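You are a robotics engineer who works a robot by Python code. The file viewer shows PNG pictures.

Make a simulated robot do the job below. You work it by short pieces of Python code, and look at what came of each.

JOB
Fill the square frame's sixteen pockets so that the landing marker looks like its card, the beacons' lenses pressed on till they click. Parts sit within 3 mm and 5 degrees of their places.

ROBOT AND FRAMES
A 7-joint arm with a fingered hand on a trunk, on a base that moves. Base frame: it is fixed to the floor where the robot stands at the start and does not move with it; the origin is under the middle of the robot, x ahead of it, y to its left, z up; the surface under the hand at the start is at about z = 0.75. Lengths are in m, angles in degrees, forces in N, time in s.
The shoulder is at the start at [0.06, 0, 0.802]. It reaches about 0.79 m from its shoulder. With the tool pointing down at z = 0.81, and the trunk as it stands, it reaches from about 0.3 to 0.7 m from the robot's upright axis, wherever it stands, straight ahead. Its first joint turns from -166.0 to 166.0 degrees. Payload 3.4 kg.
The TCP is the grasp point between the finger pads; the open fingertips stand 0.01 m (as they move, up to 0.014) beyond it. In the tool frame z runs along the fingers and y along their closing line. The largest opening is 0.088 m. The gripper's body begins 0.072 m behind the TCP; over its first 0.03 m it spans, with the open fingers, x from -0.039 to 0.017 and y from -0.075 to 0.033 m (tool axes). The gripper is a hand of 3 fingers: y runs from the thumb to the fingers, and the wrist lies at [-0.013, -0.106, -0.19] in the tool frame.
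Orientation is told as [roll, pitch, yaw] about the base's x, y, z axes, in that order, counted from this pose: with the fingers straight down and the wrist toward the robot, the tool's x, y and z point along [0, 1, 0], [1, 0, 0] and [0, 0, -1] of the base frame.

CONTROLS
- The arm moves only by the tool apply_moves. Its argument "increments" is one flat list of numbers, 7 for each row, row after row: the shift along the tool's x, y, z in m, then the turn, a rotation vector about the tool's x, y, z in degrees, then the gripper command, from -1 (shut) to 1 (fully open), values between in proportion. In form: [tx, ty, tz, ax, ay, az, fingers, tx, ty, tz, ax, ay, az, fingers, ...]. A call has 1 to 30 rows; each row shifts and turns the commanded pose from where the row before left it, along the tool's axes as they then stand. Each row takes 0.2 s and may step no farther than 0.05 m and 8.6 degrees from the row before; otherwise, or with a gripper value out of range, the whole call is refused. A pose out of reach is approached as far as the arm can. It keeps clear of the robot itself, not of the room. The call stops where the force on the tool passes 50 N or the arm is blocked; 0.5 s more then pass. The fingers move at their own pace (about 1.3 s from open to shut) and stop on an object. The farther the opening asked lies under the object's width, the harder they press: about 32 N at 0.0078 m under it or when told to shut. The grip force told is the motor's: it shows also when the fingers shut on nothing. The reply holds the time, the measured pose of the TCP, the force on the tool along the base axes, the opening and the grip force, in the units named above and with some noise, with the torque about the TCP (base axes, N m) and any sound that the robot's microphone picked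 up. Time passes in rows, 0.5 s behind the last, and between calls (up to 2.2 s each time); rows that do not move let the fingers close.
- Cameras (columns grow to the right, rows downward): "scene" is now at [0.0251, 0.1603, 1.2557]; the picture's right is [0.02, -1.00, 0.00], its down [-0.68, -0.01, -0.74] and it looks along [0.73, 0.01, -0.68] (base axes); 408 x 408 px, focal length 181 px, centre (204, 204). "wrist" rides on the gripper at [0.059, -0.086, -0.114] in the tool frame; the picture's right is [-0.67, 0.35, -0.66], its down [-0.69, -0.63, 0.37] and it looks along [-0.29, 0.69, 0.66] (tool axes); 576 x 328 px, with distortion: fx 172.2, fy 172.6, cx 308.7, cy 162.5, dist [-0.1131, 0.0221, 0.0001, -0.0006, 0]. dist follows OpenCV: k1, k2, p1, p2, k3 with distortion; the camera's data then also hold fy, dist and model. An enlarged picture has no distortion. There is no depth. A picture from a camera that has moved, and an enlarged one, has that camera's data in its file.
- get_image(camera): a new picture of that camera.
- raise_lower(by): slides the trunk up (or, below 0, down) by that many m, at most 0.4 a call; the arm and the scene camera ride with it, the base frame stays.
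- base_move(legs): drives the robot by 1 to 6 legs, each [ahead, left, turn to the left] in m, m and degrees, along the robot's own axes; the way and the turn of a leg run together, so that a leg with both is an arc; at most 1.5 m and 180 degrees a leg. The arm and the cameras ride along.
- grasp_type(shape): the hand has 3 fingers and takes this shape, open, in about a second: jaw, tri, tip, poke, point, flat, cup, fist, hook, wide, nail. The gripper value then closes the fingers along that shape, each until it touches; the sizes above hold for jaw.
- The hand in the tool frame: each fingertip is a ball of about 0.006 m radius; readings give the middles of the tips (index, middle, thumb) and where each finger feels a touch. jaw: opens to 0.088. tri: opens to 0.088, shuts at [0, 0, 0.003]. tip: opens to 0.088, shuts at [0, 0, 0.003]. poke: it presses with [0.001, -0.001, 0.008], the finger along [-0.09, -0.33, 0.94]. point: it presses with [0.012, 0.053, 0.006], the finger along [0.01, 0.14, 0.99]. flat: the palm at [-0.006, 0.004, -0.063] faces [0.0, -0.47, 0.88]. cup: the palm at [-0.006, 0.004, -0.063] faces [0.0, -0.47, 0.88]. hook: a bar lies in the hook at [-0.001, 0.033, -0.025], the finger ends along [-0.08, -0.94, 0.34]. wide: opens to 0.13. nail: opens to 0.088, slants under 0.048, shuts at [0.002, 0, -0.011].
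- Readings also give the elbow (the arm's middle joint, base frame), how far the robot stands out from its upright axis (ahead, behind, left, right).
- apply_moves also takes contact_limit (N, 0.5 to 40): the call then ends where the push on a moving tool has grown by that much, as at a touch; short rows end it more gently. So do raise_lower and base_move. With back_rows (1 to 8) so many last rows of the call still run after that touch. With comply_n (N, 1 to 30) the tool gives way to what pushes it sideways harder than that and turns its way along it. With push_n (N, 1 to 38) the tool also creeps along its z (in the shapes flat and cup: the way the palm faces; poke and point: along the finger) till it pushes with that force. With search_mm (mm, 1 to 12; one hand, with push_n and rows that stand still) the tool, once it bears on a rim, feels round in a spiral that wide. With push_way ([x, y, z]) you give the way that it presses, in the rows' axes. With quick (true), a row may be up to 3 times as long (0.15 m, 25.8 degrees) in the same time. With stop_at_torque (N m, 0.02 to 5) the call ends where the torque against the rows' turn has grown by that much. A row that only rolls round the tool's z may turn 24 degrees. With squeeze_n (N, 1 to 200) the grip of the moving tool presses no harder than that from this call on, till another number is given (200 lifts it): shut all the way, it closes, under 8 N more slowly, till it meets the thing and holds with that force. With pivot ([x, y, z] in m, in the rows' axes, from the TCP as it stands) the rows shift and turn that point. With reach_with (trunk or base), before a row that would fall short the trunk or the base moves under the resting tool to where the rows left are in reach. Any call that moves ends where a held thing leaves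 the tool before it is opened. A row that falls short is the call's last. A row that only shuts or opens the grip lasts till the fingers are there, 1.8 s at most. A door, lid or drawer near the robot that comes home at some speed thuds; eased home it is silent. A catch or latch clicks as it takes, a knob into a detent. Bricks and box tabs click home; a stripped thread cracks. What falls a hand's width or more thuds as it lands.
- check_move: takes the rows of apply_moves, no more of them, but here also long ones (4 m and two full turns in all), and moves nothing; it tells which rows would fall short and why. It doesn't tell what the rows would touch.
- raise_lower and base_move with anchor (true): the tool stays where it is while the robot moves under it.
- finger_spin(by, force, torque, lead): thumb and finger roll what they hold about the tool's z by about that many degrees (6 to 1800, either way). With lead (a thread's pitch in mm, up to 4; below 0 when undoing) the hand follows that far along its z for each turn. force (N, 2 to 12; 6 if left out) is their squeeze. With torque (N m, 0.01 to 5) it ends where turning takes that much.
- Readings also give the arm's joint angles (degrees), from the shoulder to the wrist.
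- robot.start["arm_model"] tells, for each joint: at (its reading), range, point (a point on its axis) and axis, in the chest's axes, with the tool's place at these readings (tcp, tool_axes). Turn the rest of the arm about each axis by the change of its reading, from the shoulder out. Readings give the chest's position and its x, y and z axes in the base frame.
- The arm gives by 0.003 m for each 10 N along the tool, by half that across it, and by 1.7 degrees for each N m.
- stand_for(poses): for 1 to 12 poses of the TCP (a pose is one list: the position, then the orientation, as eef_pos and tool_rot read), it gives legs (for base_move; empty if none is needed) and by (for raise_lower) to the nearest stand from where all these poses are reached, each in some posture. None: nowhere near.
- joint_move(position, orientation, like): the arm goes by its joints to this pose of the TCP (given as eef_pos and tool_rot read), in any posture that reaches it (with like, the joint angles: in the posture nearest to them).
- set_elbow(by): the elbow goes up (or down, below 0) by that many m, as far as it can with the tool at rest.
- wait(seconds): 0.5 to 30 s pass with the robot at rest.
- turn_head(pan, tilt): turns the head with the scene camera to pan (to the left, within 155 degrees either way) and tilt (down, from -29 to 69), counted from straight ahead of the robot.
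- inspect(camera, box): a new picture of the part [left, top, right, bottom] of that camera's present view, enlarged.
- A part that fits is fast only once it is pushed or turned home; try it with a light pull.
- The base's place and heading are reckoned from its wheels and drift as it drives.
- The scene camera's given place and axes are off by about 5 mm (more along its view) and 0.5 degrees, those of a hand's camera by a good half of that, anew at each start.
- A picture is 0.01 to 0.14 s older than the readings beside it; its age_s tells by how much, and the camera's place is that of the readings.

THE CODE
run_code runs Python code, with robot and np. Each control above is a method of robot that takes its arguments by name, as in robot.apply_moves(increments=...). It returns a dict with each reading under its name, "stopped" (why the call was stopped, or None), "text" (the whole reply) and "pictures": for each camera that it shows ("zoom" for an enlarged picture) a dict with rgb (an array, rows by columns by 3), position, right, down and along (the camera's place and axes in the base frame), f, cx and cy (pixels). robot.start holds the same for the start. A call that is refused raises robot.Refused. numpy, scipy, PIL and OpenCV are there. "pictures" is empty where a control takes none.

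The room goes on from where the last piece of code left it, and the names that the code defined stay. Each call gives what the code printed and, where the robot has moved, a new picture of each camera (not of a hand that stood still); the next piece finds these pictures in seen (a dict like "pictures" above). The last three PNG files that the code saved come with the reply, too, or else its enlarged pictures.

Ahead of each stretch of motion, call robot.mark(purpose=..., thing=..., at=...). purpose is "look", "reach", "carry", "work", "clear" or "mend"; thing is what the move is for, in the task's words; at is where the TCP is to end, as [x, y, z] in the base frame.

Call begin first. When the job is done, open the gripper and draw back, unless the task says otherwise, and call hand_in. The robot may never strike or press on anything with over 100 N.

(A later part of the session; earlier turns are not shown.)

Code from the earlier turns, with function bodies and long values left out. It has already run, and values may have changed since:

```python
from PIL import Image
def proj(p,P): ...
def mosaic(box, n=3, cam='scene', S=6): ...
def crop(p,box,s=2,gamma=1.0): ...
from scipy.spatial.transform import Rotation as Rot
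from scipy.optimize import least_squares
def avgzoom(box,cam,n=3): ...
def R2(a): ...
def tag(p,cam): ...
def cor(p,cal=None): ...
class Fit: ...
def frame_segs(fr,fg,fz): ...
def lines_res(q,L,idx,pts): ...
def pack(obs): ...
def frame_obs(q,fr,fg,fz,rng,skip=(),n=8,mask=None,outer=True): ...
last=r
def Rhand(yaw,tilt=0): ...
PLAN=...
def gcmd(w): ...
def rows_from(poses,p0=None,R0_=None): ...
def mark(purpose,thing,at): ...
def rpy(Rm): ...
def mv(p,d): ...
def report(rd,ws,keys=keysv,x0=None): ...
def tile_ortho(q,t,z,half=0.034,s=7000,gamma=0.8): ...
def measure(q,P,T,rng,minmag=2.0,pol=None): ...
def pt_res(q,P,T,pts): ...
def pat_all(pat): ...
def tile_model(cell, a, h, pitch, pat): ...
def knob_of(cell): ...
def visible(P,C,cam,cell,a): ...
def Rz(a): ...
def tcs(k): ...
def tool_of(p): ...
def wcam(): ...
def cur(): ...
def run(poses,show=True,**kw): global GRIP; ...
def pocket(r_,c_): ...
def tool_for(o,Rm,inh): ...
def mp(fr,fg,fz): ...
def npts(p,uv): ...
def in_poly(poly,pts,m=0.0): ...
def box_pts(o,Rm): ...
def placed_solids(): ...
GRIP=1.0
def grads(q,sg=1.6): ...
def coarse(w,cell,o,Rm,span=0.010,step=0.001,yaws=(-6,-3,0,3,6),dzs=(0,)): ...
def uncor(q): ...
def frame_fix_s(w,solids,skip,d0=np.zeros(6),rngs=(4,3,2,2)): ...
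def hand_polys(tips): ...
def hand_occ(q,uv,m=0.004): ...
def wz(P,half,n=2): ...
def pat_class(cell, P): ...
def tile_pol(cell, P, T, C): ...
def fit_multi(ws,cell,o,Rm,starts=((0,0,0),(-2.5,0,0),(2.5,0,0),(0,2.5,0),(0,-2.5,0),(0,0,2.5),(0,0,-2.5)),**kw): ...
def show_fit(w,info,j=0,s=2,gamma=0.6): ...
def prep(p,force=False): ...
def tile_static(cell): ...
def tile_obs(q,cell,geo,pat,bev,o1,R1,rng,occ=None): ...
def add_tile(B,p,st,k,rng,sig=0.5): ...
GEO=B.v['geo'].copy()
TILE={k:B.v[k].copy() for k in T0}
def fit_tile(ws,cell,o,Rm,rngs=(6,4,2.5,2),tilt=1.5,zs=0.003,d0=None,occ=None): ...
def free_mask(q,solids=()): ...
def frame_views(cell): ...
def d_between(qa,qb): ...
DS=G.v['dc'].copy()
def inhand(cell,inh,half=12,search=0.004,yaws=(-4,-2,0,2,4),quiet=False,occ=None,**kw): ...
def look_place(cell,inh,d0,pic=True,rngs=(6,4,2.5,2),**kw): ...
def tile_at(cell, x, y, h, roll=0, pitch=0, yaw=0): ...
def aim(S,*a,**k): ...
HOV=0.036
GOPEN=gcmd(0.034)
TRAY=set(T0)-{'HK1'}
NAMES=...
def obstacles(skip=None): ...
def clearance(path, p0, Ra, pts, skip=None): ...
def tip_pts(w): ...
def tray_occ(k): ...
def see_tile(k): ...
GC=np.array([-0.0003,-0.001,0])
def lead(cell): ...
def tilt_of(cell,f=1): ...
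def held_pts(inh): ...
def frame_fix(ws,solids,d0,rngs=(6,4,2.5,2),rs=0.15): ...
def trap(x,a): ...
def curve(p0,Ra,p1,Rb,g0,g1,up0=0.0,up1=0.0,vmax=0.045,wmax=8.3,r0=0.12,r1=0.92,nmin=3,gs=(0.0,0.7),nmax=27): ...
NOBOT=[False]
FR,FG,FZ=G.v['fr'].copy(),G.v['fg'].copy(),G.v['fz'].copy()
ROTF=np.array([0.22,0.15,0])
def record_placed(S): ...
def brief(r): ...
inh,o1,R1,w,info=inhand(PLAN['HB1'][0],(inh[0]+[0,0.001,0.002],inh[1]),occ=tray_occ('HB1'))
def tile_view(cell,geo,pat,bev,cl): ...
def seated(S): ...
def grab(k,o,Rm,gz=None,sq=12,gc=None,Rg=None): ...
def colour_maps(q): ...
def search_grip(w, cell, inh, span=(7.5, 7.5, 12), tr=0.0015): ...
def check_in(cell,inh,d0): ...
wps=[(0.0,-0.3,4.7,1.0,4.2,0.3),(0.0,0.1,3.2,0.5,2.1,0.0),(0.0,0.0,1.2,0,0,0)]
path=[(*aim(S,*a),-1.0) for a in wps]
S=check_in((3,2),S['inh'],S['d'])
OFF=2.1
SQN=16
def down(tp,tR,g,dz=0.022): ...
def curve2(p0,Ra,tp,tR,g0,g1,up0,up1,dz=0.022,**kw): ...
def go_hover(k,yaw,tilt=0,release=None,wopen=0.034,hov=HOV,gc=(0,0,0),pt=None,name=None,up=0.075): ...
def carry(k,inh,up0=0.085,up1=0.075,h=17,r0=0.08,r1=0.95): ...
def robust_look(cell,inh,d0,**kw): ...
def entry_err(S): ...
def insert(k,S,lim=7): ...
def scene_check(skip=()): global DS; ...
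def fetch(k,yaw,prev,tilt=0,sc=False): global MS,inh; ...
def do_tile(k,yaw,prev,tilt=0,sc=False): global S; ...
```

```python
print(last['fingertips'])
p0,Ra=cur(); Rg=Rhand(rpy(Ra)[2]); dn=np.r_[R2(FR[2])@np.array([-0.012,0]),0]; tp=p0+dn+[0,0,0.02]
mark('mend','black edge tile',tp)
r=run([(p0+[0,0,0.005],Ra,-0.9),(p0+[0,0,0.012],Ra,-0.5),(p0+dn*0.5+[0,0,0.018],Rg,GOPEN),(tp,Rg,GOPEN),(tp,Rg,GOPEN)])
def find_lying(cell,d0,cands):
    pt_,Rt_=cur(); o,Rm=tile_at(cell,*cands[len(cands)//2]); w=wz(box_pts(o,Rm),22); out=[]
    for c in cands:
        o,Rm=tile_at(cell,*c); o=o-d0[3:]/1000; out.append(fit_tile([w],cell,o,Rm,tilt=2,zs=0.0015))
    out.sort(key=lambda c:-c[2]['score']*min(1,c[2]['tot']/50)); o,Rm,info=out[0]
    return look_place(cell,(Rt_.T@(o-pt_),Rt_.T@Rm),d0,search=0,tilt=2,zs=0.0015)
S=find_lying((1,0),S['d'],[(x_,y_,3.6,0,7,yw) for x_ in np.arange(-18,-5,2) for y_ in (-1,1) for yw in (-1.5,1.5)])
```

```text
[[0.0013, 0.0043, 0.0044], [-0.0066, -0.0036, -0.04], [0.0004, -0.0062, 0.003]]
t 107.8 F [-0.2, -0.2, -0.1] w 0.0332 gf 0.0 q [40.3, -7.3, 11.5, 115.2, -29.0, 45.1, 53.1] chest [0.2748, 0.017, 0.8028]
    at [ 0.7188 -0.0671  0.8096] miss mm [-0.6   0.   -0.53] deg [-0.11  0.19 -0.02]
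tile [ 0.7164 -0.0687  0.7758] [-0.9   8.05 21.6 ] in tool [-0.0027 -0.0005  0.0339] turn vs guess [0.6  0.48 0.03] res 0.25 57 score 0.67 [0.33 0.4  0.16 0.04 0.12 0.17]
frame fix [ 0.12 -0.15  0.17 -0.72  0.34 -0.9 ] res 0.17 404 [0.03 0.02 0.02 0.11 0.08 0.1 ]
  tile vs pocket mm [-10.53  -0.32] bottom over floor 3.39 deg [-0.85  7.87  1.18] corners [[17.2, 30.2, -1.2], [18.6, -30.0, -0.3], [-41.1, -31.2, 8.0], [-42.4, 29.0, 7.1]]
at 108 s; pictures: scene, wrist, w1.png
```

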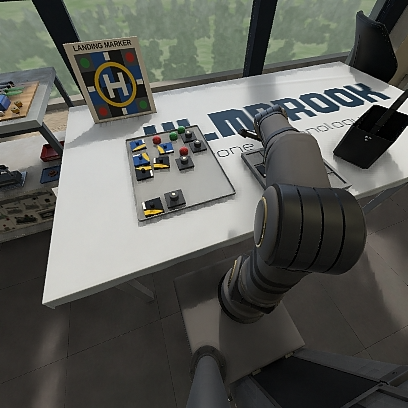

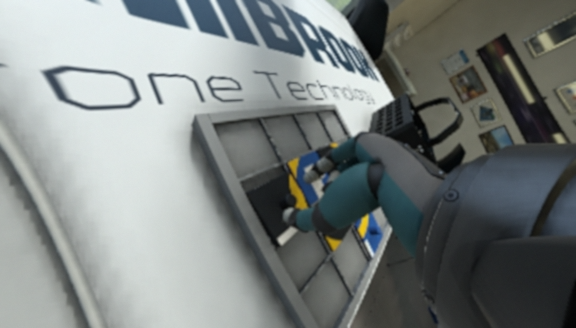

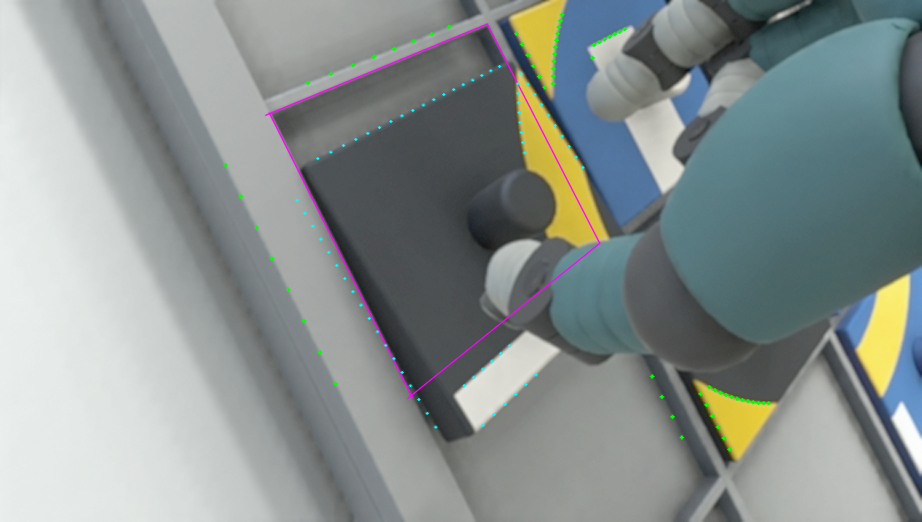

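```python
GZ=0.0130; SQN=8.5; GC=np.array([-0.0002,-0.0015,0])
def grab2(cell,name,o,Rm,purpose='reach',gz=None,sq=None,gc=None,occ=None,kz=0.009,fitkw={}):
    gz=GZ if gz is None else gz; gc=GC if gc is None else gc; sq=sq or SQN
    p0,Rg=cur(); want=gc+[0,0,gz-kz]          # where the knob's grip point should lie in the tool
    tp=o+Rm@[0,0,kz]-Rg@want+[0,0,0.0005]; d=tp-p0
    path=[(p0+d*np.array([a,a,b]),Rg,GRIP) for a,b in((0.7,0.35),(1,0.8),(1,1))]
    mark(purpose,name,tp); r=run(path)
    pt_,Rt_=cur(); inh,o1,R1,w,info=inhand(cell,(Rt_.T@(o-pt_),Rt_.T@Rm),occ=occ,tilt=0.3,zs=0.001,**fitkw)
    e=inh[0]+inh[1]@[0,0,kz]-want; print('knob off by mm',(e*1000).round(2)); assert np.abs(e).max()<0.005
    e=np.where(np.abs(e)>[0.0005,0.0015,0.0007],e,0); tp=pt_+Rt_@e
    path=([(tp,Rt_,gcmd(last['width']-0.006))] if e.any() else [])+[(tp,Rt_,-1.0)]
    r=run(path,squeeze_n=sq)
    pt2,Rt2=cur(); inh,o1,R1,w,info=inhand(cell,(Rt2.T@(o1-pt2),Rt2.T@R1),occ=occ,tilt=0.8,zs=0.001,**fitkw)
    print('knob in tool',(inh[0]+inh[1]@[0,0,kz]).round(4),last['fingertips'])
    Image.fromarray(show_fit(w,info,0,1.4)).save('z1.png'); return inh
o,Rm=tile_at((1,0),-11.9,-0.2,3.5,0,6.8,0.8); p0,Ra=tool_of(S['w']); A=Ra@S['Rt'].T
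NOBOT[0]=True
inh=grab2((1,0),'black edge tile',p0+A@(o-S['pt']),A@Rm,purpose='mend',fitkw=dict(search=0))
S=look_place((1,0),inh,S['d'],search=0,tilt=0.8,zs=0.001); NOBOT[0]=False
```

```text
t 108.9 F [0.3, -0.4, 0.5] w 0.033 gf 0.0 q [40.5, -6.4, 11.8, 118.2, -31.3, 41.8, 56.0] chest [0.2748, 0.017, 0.8028]
    at [ 0.7177 -0.068   0.7889] miss mm [-0.74  1.13 -0.42] deg [-0.   -0.15  0.11]
tile [ 0.7164 -0.0678  0.7761] [-0.11  6.82 22.  ] in tool [-0.0008 -0.0011  0.0128] turn vs guess [-0.12  0.12 -0.78] res 0.08 16 score 0.97 [0.29 0.27 0.35 0.18 0.72 0.67]
knob off by mm [ 0.37  0.84 -0.13]
t 110.8 F [0.3, -0.6, 1.1] w 0.0086 gf 8.9 q [40.5, -6.4, 11.7, 118.2, -31.3, 41.8, 56.0] chest [0.2748, 0.0169, 0.8028]
    mean force: [-0.01, -0.27, 0.13]
    touch: [[0.001, 0.0056, 0.0028], -, [0.0003, -0.0071, 0.0029]]
    at [ 0.7176 -0.0681  0.789 ] miss mm [-0.08 -0.15  0.15] deg [-0.02 -0.02 -0.01]
tile [ 0.7161 -0.0682  0.7761] [-0.98  6.64 21.62] in tool [-0.0011 -0.001   0.0129] turn vs guess [-0.86 -0.17  0.28] res 0.13 31 score 0.94 [0.67 0.25 0.26 0.07 0.43 0.52]
knob in tool [-0.0001 -0.0007  0.004 ] [[0.0013, 0.011, 0.0035], [-0.0074, -0.0027, -0.0451], [0.0002, -0.0105, 0.0018]]
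tile [ 0.7162 -0.0684  0.7757] [-1.39  6.83 21.67] in tool [-0.0012 -0.0008  0.0133] turn vs guess [-0.3  -0.33 -0.09] res 0.11 30 score 0.95 [0.68 0.25 0.26 0.07 0.43 0.52]
frame fix [ 0.13  0.03  0.06 -0.26  0.58 -0.88] res 0.16 360 [0.03 0.02 0.02 0.1  0.06 0.08]
  tile vs pocket mm [-10.77   0.23] bottom over floor 3.31 deg [-1.26  6.81  1.14] corners [[17.2, 30.7, -0.9], [18.6, -29.5, 0.4], [-41.2, -30.7, 7.5], [-42.5, 29.5, 6.2]]
at 111 s; pictures: scene, wrist, z1.png, w1.png
```

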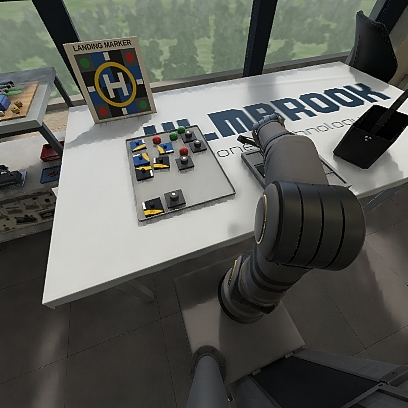

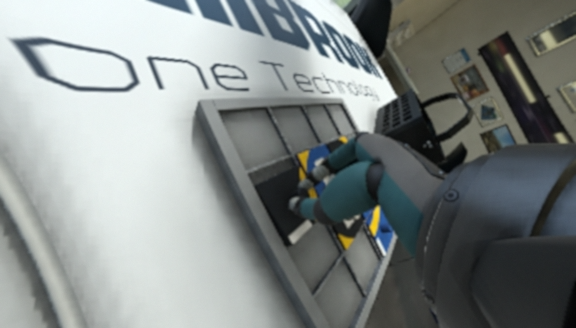

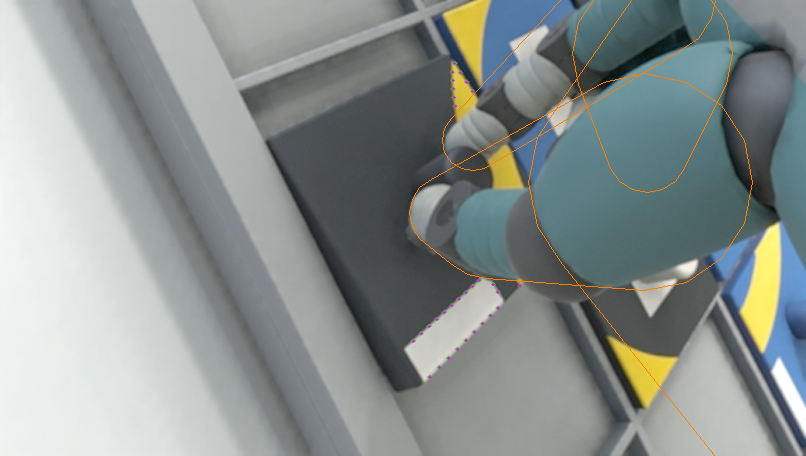

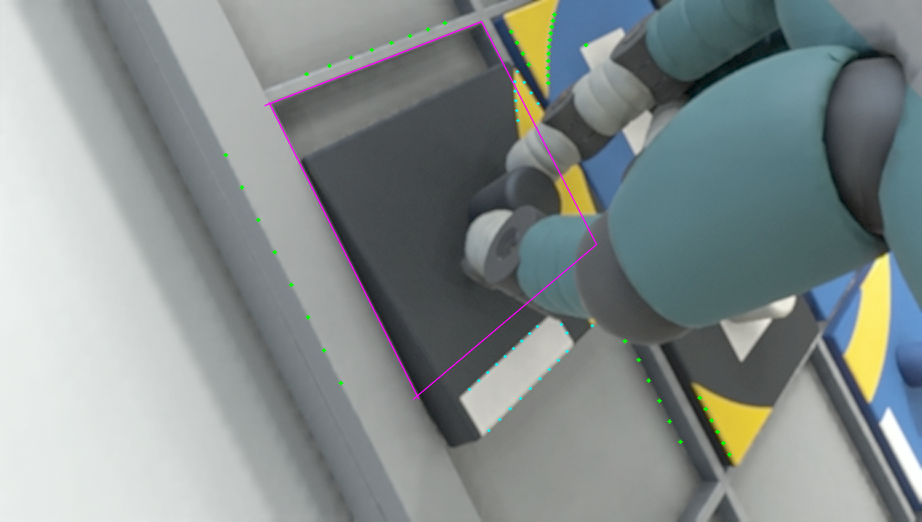

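```python
wps=[(-11.5,0.1,4.9,-0.8,6.8,0.6),(-7,0,5.0,-0.5,6.8,0.2),(-2.5,0,5.0,-0.5,6.8,0.2),(0.0,0,5.0,-0.5,6.8,0.2),(1.0,0,4.9,-0.5,6.8,0.2),(0.9,0,3.1,-0.3,3.4,0.2),(0.4,0,1.2,0,0,0.2)]
path=[(*aim(S,*a),-1.0) for a in wps]
mark('mend','black edge tile',path[-1][0]); r=run(path,contact_limit=6)
S=check_in((1,0),S['inh'],S['d']); print(seated(S))
```

```text
t 112.8 F [-1.0, 0.8, -0.6] w 0.0094 gf 4.0 q [41.0, -7.6, 10.3, 120.8, -28.8, 34.6, 58.1] chest [0.2747, 0.017, 0.8028]
    touch: [[-0.0007, 0.006, 0.0032], -, [-0.0002, -0.0085, 0.0028]]
    at [ 0.7285 -0.0658  0.7876] miss mm [ 1.72 -0.54  0.55] deg [ 0.22 -0.35 -0.07]
tile [ 0.7278 -0.065   0.7741] [-0.19  1.18 21.4 ] in tool [-0.0016 -0.0015  0.0134] turn vs guess [ 0.57 -1.48 -0.71] res 0.1 30 score 0.96 [0.79 0.26 0.21 0.06 0.39 0.56]
frame fix [ 0.14  0.02  0.08 -1.14  0.01 -0.66] res 0.15 330 [0.03 0.02 0.02 0.1  0.07 0.07]
  tile vs pocket mm [ 0.36 -0.8 ] bottom over floor 1.83 deg [-0.05  1.14  0.89] corners [[29.8, 29.8, 1.2], [30.7, -30.5, 1.3], [-29.5, -31.4, 2.5], [-30.4, 28.8, 2.4]]
True
at 113 s; pictures: scene, wrist, w1.png
```

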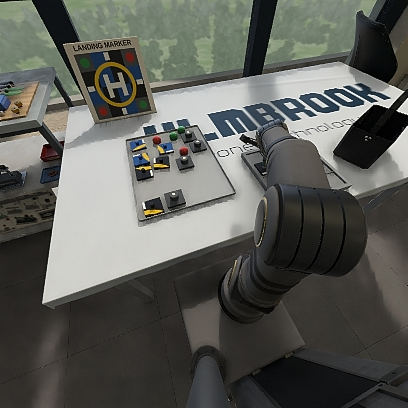

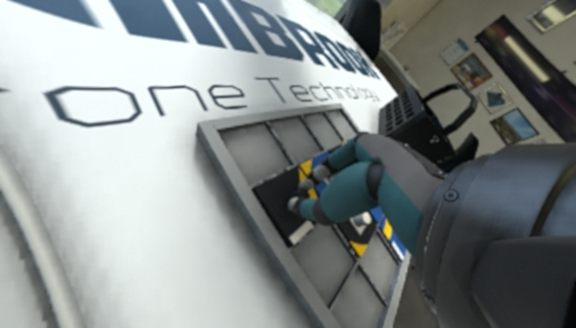

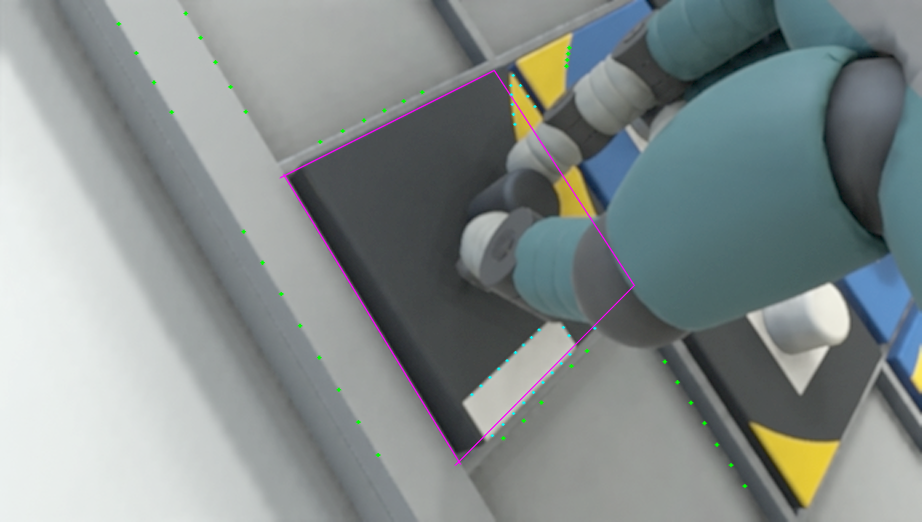

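```python
def insert(k,S,lim=6):
    cell=S['cell']; lx,ly=lead(cell); t=np.array(tilt_of(cell)); wps=[(-OFF,13.0,1)]
    if np.abs(entry_err(S)).max()>1.8 or abs(S['eul'][2])>1.5:
        path=[(*aim(S,-lx*OFF,-ly*OFF,h,*t),-1.0) for h in (max(S['h']*1000-1.5,14.5),13.0)]
        mark('carry',NAMES[k],path[-1][0]); r=run(path,contact_limit=lim); assert not r['stopped']
        S=robust_look(cell,S['inh'],S['d']); wps=[(-OFF,11.5,1)]
        assert S['info']['score']>0.6 and np.abs(entry_err(S)).max()<3.5 and abs(S['eul'][2])<4
    wps+=[(-OFF,8.8,1),(-OFF,6.9,1),(-0.3,6.7,1),(1.1,6.5,1),(1.0,4.1,0.45),(0.5,1.2,0)]
    path=[(*aim(S,lx*a,ly*a,h,*(t*f)),-1.0) for a,h,f in wps]
    mark('carry',NAMES[k],path[-1][0]); r=run(path,contact_limit=lim)
    return check_in(cell,S['inh'],S['d'])
def fetch(k,yaw,prev,tilt=0,sc=False):
    global inh,MS
    r=go_hover(k,yaw,tilt,release=prev,gc=GC,wopen=0.032); assert not r['stopped']
    if sc: MS=scene_check()
    o,Rm,info=see_tile(k); assert info['score']>0.65 and np.linalg.norm(o[:2]-TILE[k][:2])<0.005
    inh=grab2(PLAN[k][0],NAMES[k],o,Rm,occ=tray_occ(k)); kn=inh[0]+inh[1]@[0,0,0.009]
    assert abs(kn[0])<0.002 and last['gripper_force']>3
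    r=carry(k,inh); assert not r['stopped']
    return robust_look(PLAN[k][0],inh,np.r_[ROTF,0,0,0],rngs=(9,6,4,2.5,2))
do_tile('K2',20,'black edge tile',sc=True)
```

```text
rows 16 clearance (np.float64(0.0068), (1, 0), 1) every row is in reach
t 117.9 F [0.1, -0.1, -0.7] w 0.0321 gf 0.1 q [6.3, -19.6, 38.5, 124.2, -12.3, 41.2, 41.7] chest [0.2745, 0.0173, 0.8028]
    at [0.5619 0.3199 0.7993] miss mm [-0.32 -0.25  1.58] deg [-0.25  0.15 -0.02]
tile [0.5621 0.3194 0.7624] [ 0.18  0.07 22.79] in tool [-0.0004  0.0002  0.0369] turn vs guess [ 0.08  0.18 -0.01] res 0.07 118 score 0.87 [0.14 0.11 0.08 0.09 0.03 0.14]
   vs map mm [ 1.24 -0.04  0.69]
t 118.9 F [-0.7, 0.4, 0.4] w 0.0321 gf 0.1 q [7.9, -18.2, 41.0, 127.5, -14.8, 36.9, 45.1] chest [0.2745, 0.0173, 0.8028]
    at [0.5623 0.3188 0.7745] miss mm [-1.21 -1.29 -1.35] deg [-0.08  0.11 -0.01]
tile [0.562  0.3192 0.762 ] [2.000e-01 2.000e-02 2.288e+01] in tool [0.0005 0.     0.0126] turn vs guess [-0.05  0.02 -0.09] res 0.15 102 score 0.87 [0.16 0.12 0.09 0.1  0.03 0.15]
knob off by mm [ 0.66  1.45 -0.44]
t 121.1 F [0.2, -0.6, 0.0] w 0.0102 gf 8.7 q [8.0, -18.0, 41.4, 127.4, -15.0, 36.9, 45.5] chest [0.2745, 0.0173, 0.8028]
    touch: [[0.0, 0.007, 0.0026], -, [0.0001, -0.0071, 0.002]]
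    at [0.5607 0.3205 0.7731] miss mm [-1.38  1.05 -1.36] deg [ 0.04 -0.14 -0.01]
tile [0.5607 0.3195 0.7618] [ 0.13  0.78 23.1 ] in tool [-0.0009 -0.0003  0.0114] turn vs guess [ 0.76 -0.11 -0.23] res 0.14 112 score 0.89 [0.15 0.13 0.09 0.09 0.03 0.12]
knob in tool [-0.0009 -0.0002  0.0024] [[0.0016, 0.0102, 0.0029], [-0.0062, -0.0029, -0.0452], [0.0, -0.0111, 0.003]]
rows 22 clearance (np.float64(0.0062), 'bn', 2) every row is in reach hand [ 3.5  3.6 17.4]
t 126.4 F [0.0, -0.2, -0.6] w 0.0088 gf 8.3 q [32.7, 37.6, -32.7, 62.1, 50.6, 71.4, -63.5] chest [0.275, 0.0163, 0.8017]
    touch: [[-0.0002, 0.0073, 0.003], -, [0.0003, -0.0068, 0.002]]
    at [ 0.8325 -0.16    0.7995] miss mm [ 1.88  0.44 -0.16] deg [-0.02 -0.04  0.25]
tile [ 0.832  -0.1606  0.7879] [ 4.01  4.99 20.11] in tool [-0.0011 -0.      0.0117] turn vs guess [0.98 0.04 0.8 ] res 0.1 100 score 0.83 [0.16 0.13 0.09 0.08 0.03 0.14]
frame fix [ 0.12  0.1   0.04  0.5  -1.39 -0.03] res 0.09 397 [0.04 0.06 0.03 0.17 0.15 0.12]
  tile vs pocket mm [ 0.65 -0.2 ] bottom over floor 16.3 deg [ 4.16  5.04 -0.43] corners [[30.2, 30.4, 15.8], [29.3, -29.7, 11.5], [-30.6, -29.3, 16.8], [-29.8, 30.8, 21.1]]
t 127.3 F [0.2, 0.5, -1.0] w 0.0088 gf 8.5 q [32.6, 36.3, -32.1, 65.0, 51.4, 69.9, -65.6] chest [0.2749, 0.0163, 0.8017]
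    touch: [[0.0004, 0.0067, 0.0028], -, [-0.0002, -0.0076, 0.0022]]
    at [ 0.83   -0.1599  0.7954] miss mm [ 0.14 -0.69 -0.86] deg [0.3  0.03 0.  ]
tile [ 0.8296 -0.1604  0.7837] [ 4.13  3.96 20.59] in tool [-0.0011  0.      0.0116] turn vs guess [ 0.09 -0.03 -0.01] res 0.05 108 score 0.91 [0.15 0.13 0.08 0.08 0.03 0.13]
frame fix [ 0.21  0.21  0.08  1.21 -0.1   0.47] res 0.13 336 [0.04 0.07 0.03 0.18 0.16 0.15]
  tile vs pocket mm [-0.48  2.11] bottom over floor 12.43 deg [4.4  4.08 0.09] corners [[29.0, 33.0, 12.6], [28.7, -27.1, 8.0], [-31.4, -27.2, 12.3], [-31.1, 32.9, 16.9]]
t 129.3 F [-0.7, 0.2, -0.7] w 0.0085 gf 8.4 q [31.2, 31.9, -31.0, 74.8, 53.7, 60.7, -73.2] chest [0.2749, 0.0163, 0.8017]
    touch: [[0.0002, 0.007, 0.0026], -, [0.0001, -0.0075, 0.0025]]
    at [ 0.8315 -0.161   0.7838] miss mm [ 0.77  0.57 -0.41] deg [-0.05 -0.   -0.08]
tile [ 0.8319 -0.162   0.7723] [ 0.57 -0.19 20.57] in tool [-0.001  -0.0004  0.0115] turn vs guess [-0.04  0.89 -0.11] res 0.05 81 score 0.97 [0.17 0.18 0.11 0.16 0.04 0.18]
frame fix [ 0.32  0.18  0.09  0.64 -1.01  0.45] res 0.14 346 [0.03 0.05 0.03 0.12 0.12 0.11]
  tile vs pocket mm [ 0.39 -0.65] bottom over floor 0.84 deg [ 0.93 -0.14  0.06] corners [[30.5, 29.7, 1.4], [30.6, -30.6, 0.4], [-29.7, -30.6, 0.3], [-29.7, 29.6, 1.3]]
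SEATED
at 129 s; pictures: scene, wrist, z2.png, z1.png, w1.png
```

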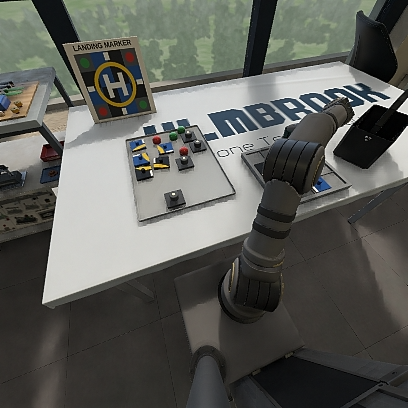

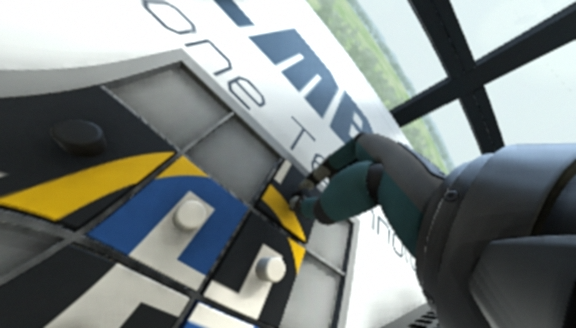

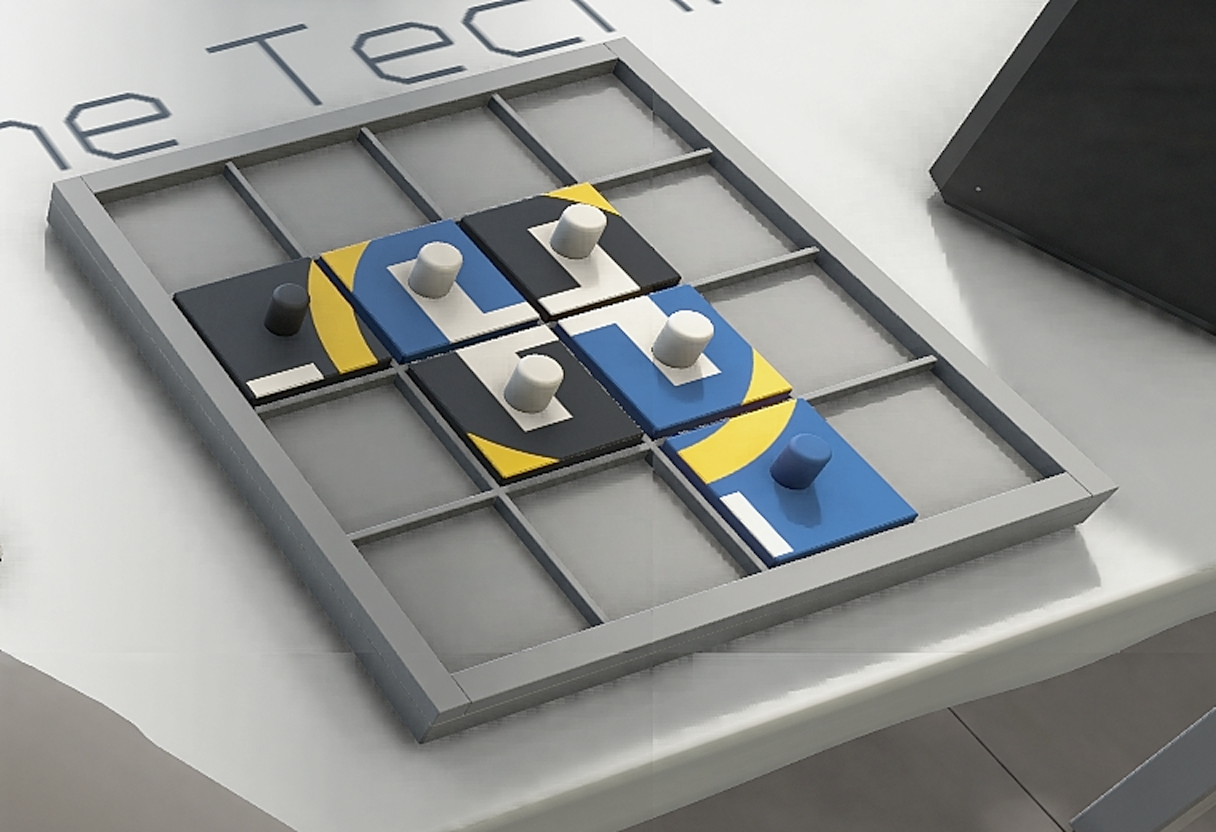

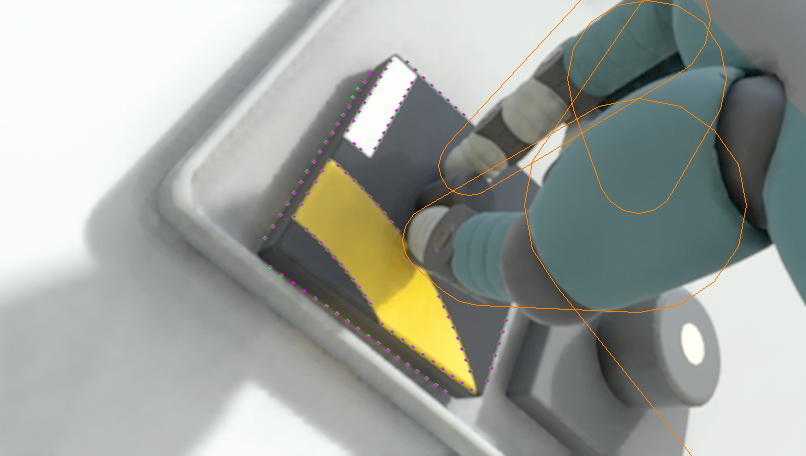

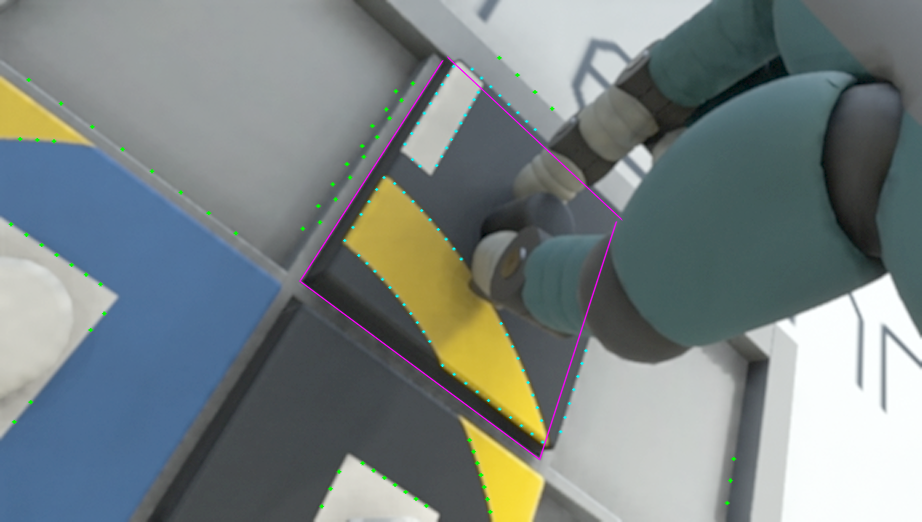

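```python
GZ=0.0132
def grab2(cell,name,o,Rm,purpose='reach',gz=None,sq=None,gc=None,occ=None,kz=0.009,fitkw={},tol=(0.001,0.002,0.0012)):
    gz=GZ if gz is None else gz; gc=GC if gc is None else gc; sq=sq or SQN
    p0,Rg=cur(); want=gc+[0,0,gz-kz]
    tp=o+Rm@[0,0,kz]-Rg@want+[0,0,0.0005]; d=tp-p0
    path=[(p0+d*np.array([a,a,b]),Rg,GRIP) for a,b in((0.7,0.35),(1,0.8),(1,1))]
    mark(purpose,name,tp); r=run(path)
    pt_,Rt_=cur(); inh,o1,R1,w,info=inhand(cell,(Rt_.T@(o-pt_),Rt_.T@Rm),occ=occ,tilt=0.3,zs=0.001,**fitkw)
    e=inh[0]+inh[1]@[0,0,kz]-want; print('knob off by mm',(e*1000).round(2)); assert np.abs(e).max()<0.005
    e=np.where(np.abs(e)>np.array(tol),e*0.7,0); tp=pt_+Rt_@e
    path=([(tp,Rt_,gcmd(last['width']-0.006))] if e.any() else [])+[(tp,Rt_,-1.0)]
    r=run(path,squeeze_n=sq)
    pt2,Rt2=cur(); inh,o1,R1,w,info=inhand(cell,(Rt2.T@(o1-pt2),Rt2.T@R1),occ=occ,tilt=0.8,zs=0.001,**fitkw)
    print('knob in tool',(inh[0]+inh[1]@[0,0,kz]).round(4),last['fingertips'])
    Image.fromarray(show_fit(w,info,0,1.4)).save('z1.png'); return inh
do_tile('K3',3,'black edge tile')
```

```text
rows 20 clearance (np.float64(0.0079), (0, 2), 1) every row is in reach
t 135.6 F [-0.8, 0.6, -0.4] w 0.0325 gf 0.0 q [-31.1, 19.5, -3.2, 85.3, -31.9, 52.3, 60.4] chest [0.2736, 0.0176, 0.8011]
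    at [0.7145 0.381  0.7989] miss mm [-0.87  0.9   1.22] deg [-0.2  -0.2   0.28]
tile [0.713  0.3798 0.7624] [-0.    0.19 20.28] in tool [-0.0009 -0.0017  0.0365] turn vs guess [ 0.18 -0.06 -0.18] res 0.1 80 score 0.93 [0.15 0.14 0.09 0.07 0.06 0.13]
   vs map mm [-0.93  0.02  0.71]
t 136.8 F [-0.7, -0.5, -1.0] w 0.0325 gf 0.0 q [-31.4, 20.2, -3.8, 88.5, -33.3, 48.9, 63.0] chest [0.2736, 0.0176, 0.8011]
    at [0.7167 0.3795 0.7762] miss mm [ 2.18 -0.63  0.06] deg [ 0.02  0.08 -0.01]
tile [0.7146 0.3793 0.7625] [-0.04  0.11 20.33] in tool [-0.     -0.0021  0.0136] turn vs guess [-0.09 -0.01 -0.05] res 0.11 59 score 0.93 [0.19 0.21 0.11 0.08 0.07 0.15]
knob off by mm [ 0.17 -0.57  0.41]
t 138.5 F [0.3, -0.1, -0.3] w 0.0109 gf 8.9 q [-31.4, 20.2, -3.8, 88.6, -33.3, 48.8, 63.1] chest [0.2736, 0.0176, 0.8011]
    mean force: [-0.01, -0.08, 0.16]
    touch: [[0.0005, 0.0052, 0.003], -, [0.0, -0.0081, 0.0021]]
    at [0.7166 0.3794 0.7758] miss mm [-0.08 -0.13 -0.37] deg [-0.02 -0.    0.01]
tile [0.7143 0.3796 0.7632] [ 0.38  0.34 25.48] in tool [ 0.0004 -0.0023  0.0126] turn vs guess [ 0.34  0.32 -5.15] res 0.11 65 score 0.93 [0.18 0.27 0.11 0.07 0.07 0.12]
knob in tool [ 0.0003 -0.0022  0.0036] [[0.0021, 0.0081, 0.0034], [-0.0072, -0.0033, -0.0439], [-0.0008, -0.0131, 0.0022]]
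rows 22 clearance (np.float64(0.0122), 'K1', 1) every row is in reach hand [ 4.8 -2.8 -1.6]
t 144.8 F [0.7, -0.5, -0.9] w 0.0097 gf 8.5 q [-1.1, -24.8, -61.9, 120.5, 9.2, 43.5, -44.7] chest [0.2739, 0.017, 0.8012]
    touch: [[0.0001, 0.0054, 0.0027], -, [0.0002, -0.0079, 0.002]]
    at [ 0.6262 -0.168   0.7999] miss mm [-4.69  1.09 -1.02] deg [ 0.25  0.31 -0.51]
tile [ 0.6226 -0.164   0.7915] [ 7.93 -0.25 20.3 ] in tool [ 0.0031 -0.0041  0.0086] turn vs guess [4.64 1.97 0.13] res 0.44 44 score 0.38 [0.25 0.3  0.16 0.12 0.08 0.21]
frame fix [ 0.02  0.11  0.17 -0.66 -1.27 -0.67] res 0.15 523 [0.05 0.03 0.02 0.06 0.16 0.11]
  tile vs pocket mm [-4.62  6.45] bottom over floor 19.36 deg [ 7.98 -0.16 -0.13] corners [[25.6, 37.6, 23.6], [25.5, -22.0, 15.3], [-34.8, -21.9, 15.1], [-34.6, 37.8, 23.5]]
tile [ 0.6216 -0.1668  0.7897] [ 7.68 -3.67 14.64] in tool [ 0.0001 -0.0051  0.0101] turn vs guess [-0.09  0.13 -0.06] res 0.2 60 score 0.7 [0.2  0.32 0.14 0.09 0.08 0.15]
frame fix [ 0.02  0.11  0.16 -0.66 -1.25 -0.67] res 0.14 537 [0.05 0.03 0.02 0.06 0.16 0.11]
  tile vs pocket mm [-6.52  4.2 ] bottom over floor 17.54 deg [ 7.73 -3.57 -5.79] corners [[26.9, 32.2, 23.5], [21.4, -27.3, 15.4], [-38.4, -21.2, 11.6], [-32.9, 38.2, 19.7]]
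t 145.8 F [0.4, -0.1, -0.4] w 0.0099 gf 9.2 q [-5.0, -26.0, -64.4, 120.9, 8.8, 41.6, -50.9] chest [0.2739, 0.017, 0.8011]
    touch: [[0.0002, 0.0045, 0.0034], -, [-0.0008, -0.0081, 0.0016]]
    at [ 0.6343 -0.1669  0.7952] miss mm [-0.11 -0.16 -0.46] deg [-0.29 -0.33  0.2 ]
tile [ 0.6296 -0.1671  0.785 ] [ 3.83 -5.23 22.27] in tool [-0.     -0.0054  0.0097] turn vs guess [-0.78  0.66 -1.59] res 0.14 41 score 0.49 [0.26 0.45 0.26 0.13 0.1  0.17]
frame fix [ 0.24  0.18 -0.03 -0.3  -1.15  1.12] res 0.14 559 [0.05 0.02 0.02 0.04 0.15 0.09]
  tile vs pocket mm [0.99 1.36] bottom over floor 14.33 deg [ 4.12 -5.16  1.61] corners [[30.8, 33.0, 19.2], [32.9, -27.1, 14.9], [-27.1, -28.7, 9.5], [-29.1, 31.3, 13.8]]
tile [ 0.6333 -0.1671  0.7822] [ 1.58 -2.54 20.92] in tool [-0.0003 -0.002   0.0128] turn vs guess [ 0.11 -0.26  0.21] res 0.23 43 score 0.57 [0.31 0.38 0.2  0.11 0.1  0.17]
frame fix [ 0.23  0.17 -0.04 -0.33 -1.14  1.11] res 0.14 557 [0.05 0.02 0.02 0.04 0.15 0.09]
  tile vs pocket mm [4.44 0.08] bottom over floor 11.46 deg [ 1.86 -2.47  0.28] corners [[34.8, 30.7, 13.7], [35.1, -29.5, 11.8], [-25.0, -29.8, 9.2], [-25.4, 30.4, 11.1]]
Traceback (most recent call last):
  File "code67", line 16, in <module>
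    do_tile('K3',3,'black edge tile')
    ~~~~~~~^^^^^^^^^^^^^^^^^^^^^^^^^^
  File "code62", line 63, in do_tile
    S=insert(k,S); print('SEATED' if seated(S) else 'NOT SEATED')
  File "code66", line 7, in insert
    assert S['info']['score']>0.6 and np.abs(entry_err(S)).max()<3.5 and abs(S['eul'][2])<4
           ^^^^^^^^^^^^^^^^^^^^^^^^^^^^^^^^^^^^^^^^^^^^^^^^^^^^^^^^^^^^^^^^^^^^^^^^^^^^^^^^
AssertionError
at 146 s; pictures: scene, wrist, z1.png, w1.png
```

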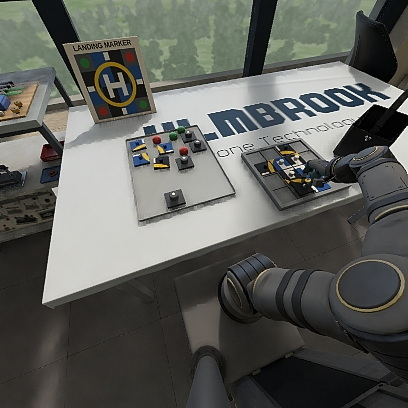

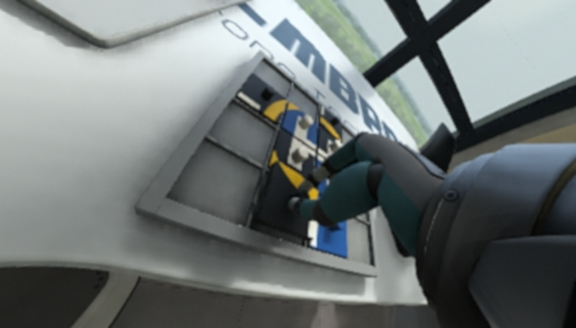

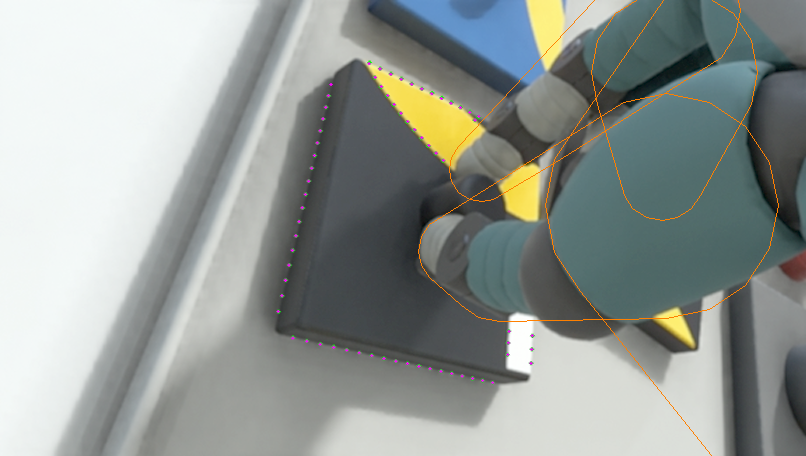

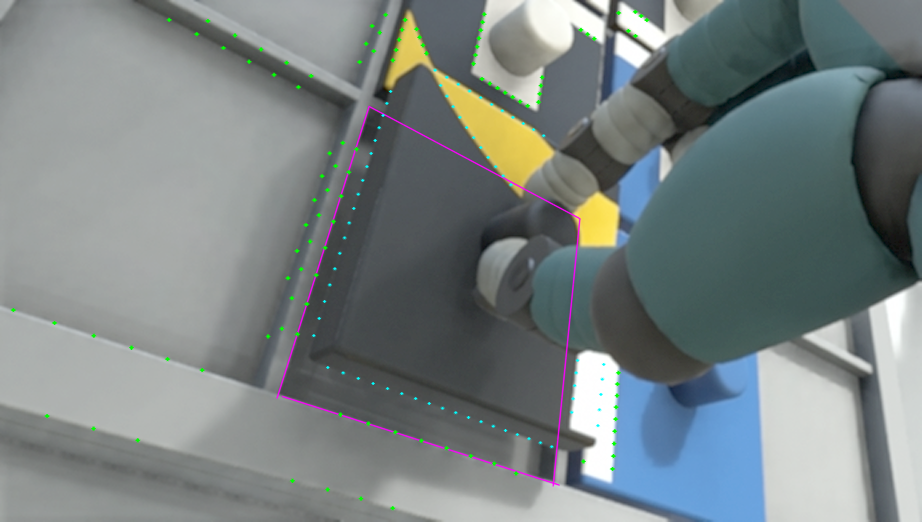

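```python
print(last['fingertips'],last['text'].split('touch')[1][:60])
w=S['w']; Image.fromarray(crop(w,[130,10,450,326],3.2,0.5)).save('z1.png')
M5=prep(tag(mosaic([236,134,372,214],n=2),'scene'))
def scene_fix(m,solids,d0,skip=()):
    L=frame_segs(FR,FG,FZ)[0]; d=d0.copy(); q=cor(m)
    for rng in (3,2.5,2,2):
        G=Fit(); G.var('d',d,mean=d0,sig=[.05,.05,.1,1.5,1.5,1.5]); qm=mv(q,d)
        i1,p1=pack(frame_obs(qm,FR,FG,FZ,rng,skip=skip,mask=free_mask(qm,list(solids)+placed_solids())))
        G.add(['d'],lambda d:lines_res(mv(q,d),L,i1,p1)/0.5); G.solve(4); d=G.v['d']
    return d,np.median(np.abs(G.r))*0.5,len(G.r)
ds,e,n=scene_fix(M5,[box_pts(S['o'],S['R'])],DS,skip=[(3,3),(2,3)]); print(ds.round(2),e,n)
uv=proj(cor(tag(robot.get_image(camera='scene')['pictures']['scene'],'scene')),S['o'])
S5=prep(tag(avgzoom([uv[0]-22,uv[1]-22,uv[0]+22,uv[1]+22],'scene',4),'scene'))
Image.fromarray(crop(S5,[0,0,408,408],2.5,0.5)).save('z2.png')
```

```text
[[0.001, 0.0074, 0.0028], [-0.0068, -0.0026, -0.0496], [0.001, -0.0118, 0.0027]] : [[0.0002, 0.0045, 0.0034], -, [-0.0008, -0.0081, 0.0016]]

[ 0.05  0.03  0.09 -1.14  0.72  0.25] 0.07866230809196857 319
at 146 s; pictures: z1.png, z2.png
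```

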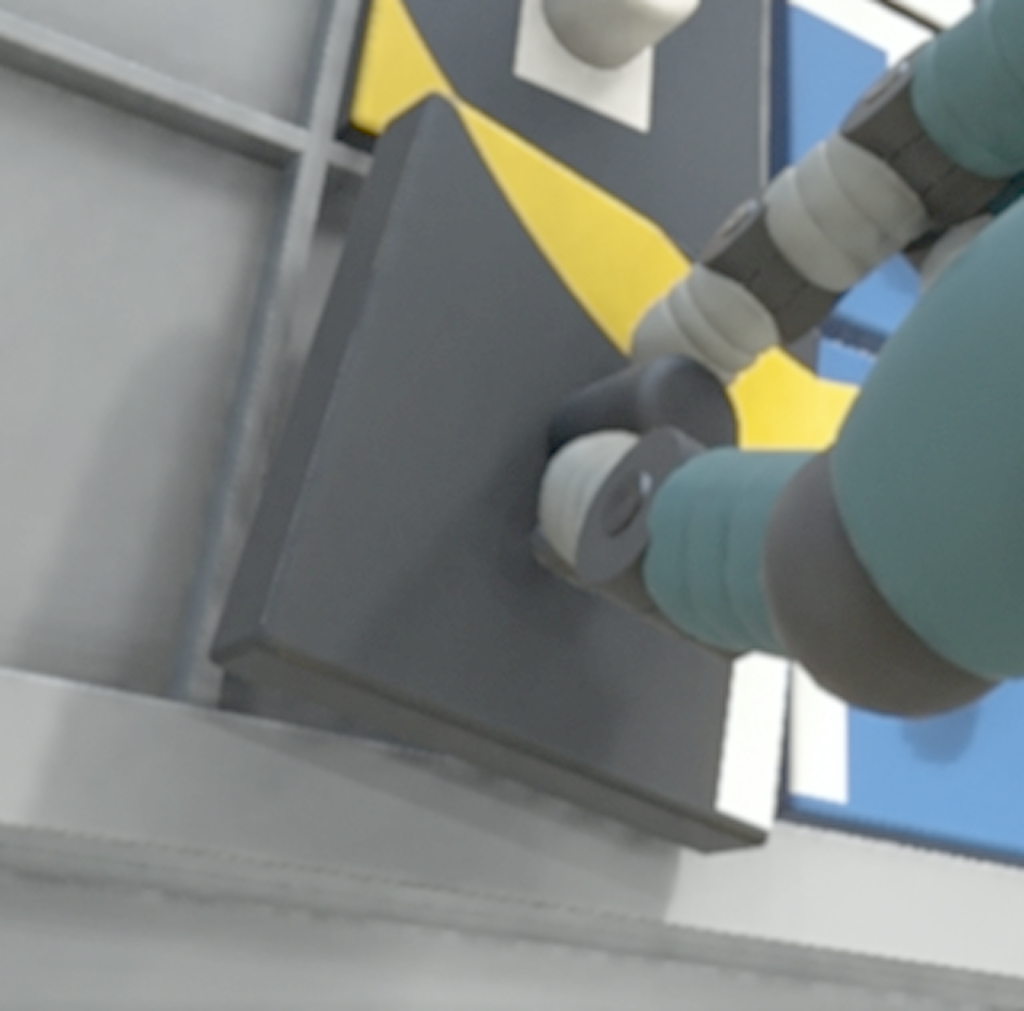

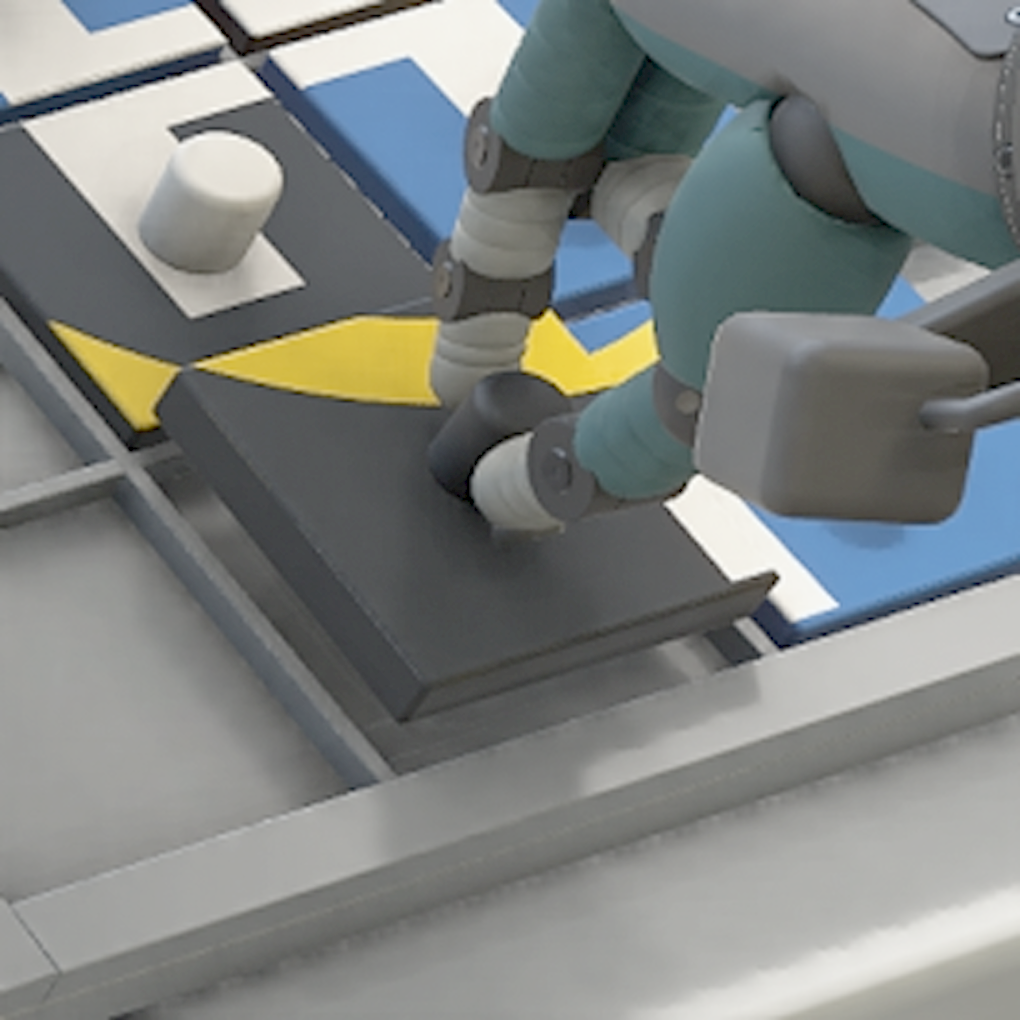

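```python
_tv2=tile_view
def tile_view(cell,geo,pat,bev,cl):
    P,T,C,Nn,ok,pol,wt=_tv2(cell,geo,pat,bev,cl)
    pol=pol.copy(); inpr=tile_static(cell)[3]
    pol[(C>=4)&(C<8)]=0; pol[(C<4)&~inpr]=0
    return P,T,C,Nn,ok,pol,wt
qw=uncor(mv(cor(w),S['d'])); qs=uncor(mv(cor(S5),ds)); a=GEO[1]-0.0005; h=GEO[2]
Pw=np.array([(a,a,-.0004),(-a,a,-.0004),(-a,-a,-.0004),(-a,a,-h+.0004),(-a,-a,-h+.0004)]); uw=np.array([(438,95),(262,632),(768,836),(212,657),(705,852)])/3.2+[130,10]
Ps=np.array([(a,a,-.0004),(-a,a,-.0004),(-a,-a,-.0004),(-a,a,-h+.0004),(a,a,-h+.0004)]); us=np.array([(183,368),(425,682),(777,573),(402,720),(157,412)])/2.5
def f(x):
    o,Rm=tile_at((3,1),*x); return np.r_[(proj(qw,Pw@Rm.T+o)-uw).ravel(),(proj(qs,Ps@Rm.T+o)-us).ravel()]
s=least_squares(f,[2,2,13,4,-4,0]); print(s.x.round(2),s.fun.round(1))
o,Rm=tile_at((3,1),*s.x)
for nm,ws in (('wrist',[qw]),('both',[qw,qs])):
    o1,R1,info=fit_tile(ws,(3,1),o,Rm,rngs=(3,2.5,2),tilt=1,zs=0.001)
    cs=box_pts(o1,R1)[4:]; cl=np.c_[(cs[:,:2]-pocket(3,1))@R2(FR[2]),cs[:,2]-FZ[0]]*1000
    print(nm,cl.mean(0).round(2),Rot.from_matrix(Rz(-FR[2])@R1).as_euler('xyz',degrees=True).round(2),round(info['score'],2),round(info['res'],2),'in tool',(S['Rt'].T@(o1-S['pt'])).round(4),cl.round(1).tolist())
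Image.fromarray(show_fit(qw,info,0,2,0.5)).save('z1.png')
```

```text
[-2.15  5.34 15.51  5.38  1.83 -5.07] [-8.2 -5.6  1.  -3.6  3.6 -6.7 -1.  -3.1  3.3 -7.   5.2  1.7  2.  -0.7
  8.3 17.9 -2.4  2.2  4.   2.6]
wrist [-0.86  3.44 13.28] [ 5.71  1.95 -6.3 ] 0.62 0.15 in tool [0.0003 0.0009 0.0146] [[32.5, 29.9, 15.3], [25.7, -29.6, 9.3], [-34.2, -23.0, 11.3], [-27.4, 36.5, 17.3]]
both [-0.94  3.79 13.63] [ 5.77  1.96 -5.96] 0.29 0.35 in tool [0.0006 0.0007 0.0143] [[32.2, 30.5, 15.6], [25.8, -29.1, 9.6], [-34.1, -22.9, 11.6], [-27.7, 36.7, 17.7]]
at 146 s; pictures: z1.png
```

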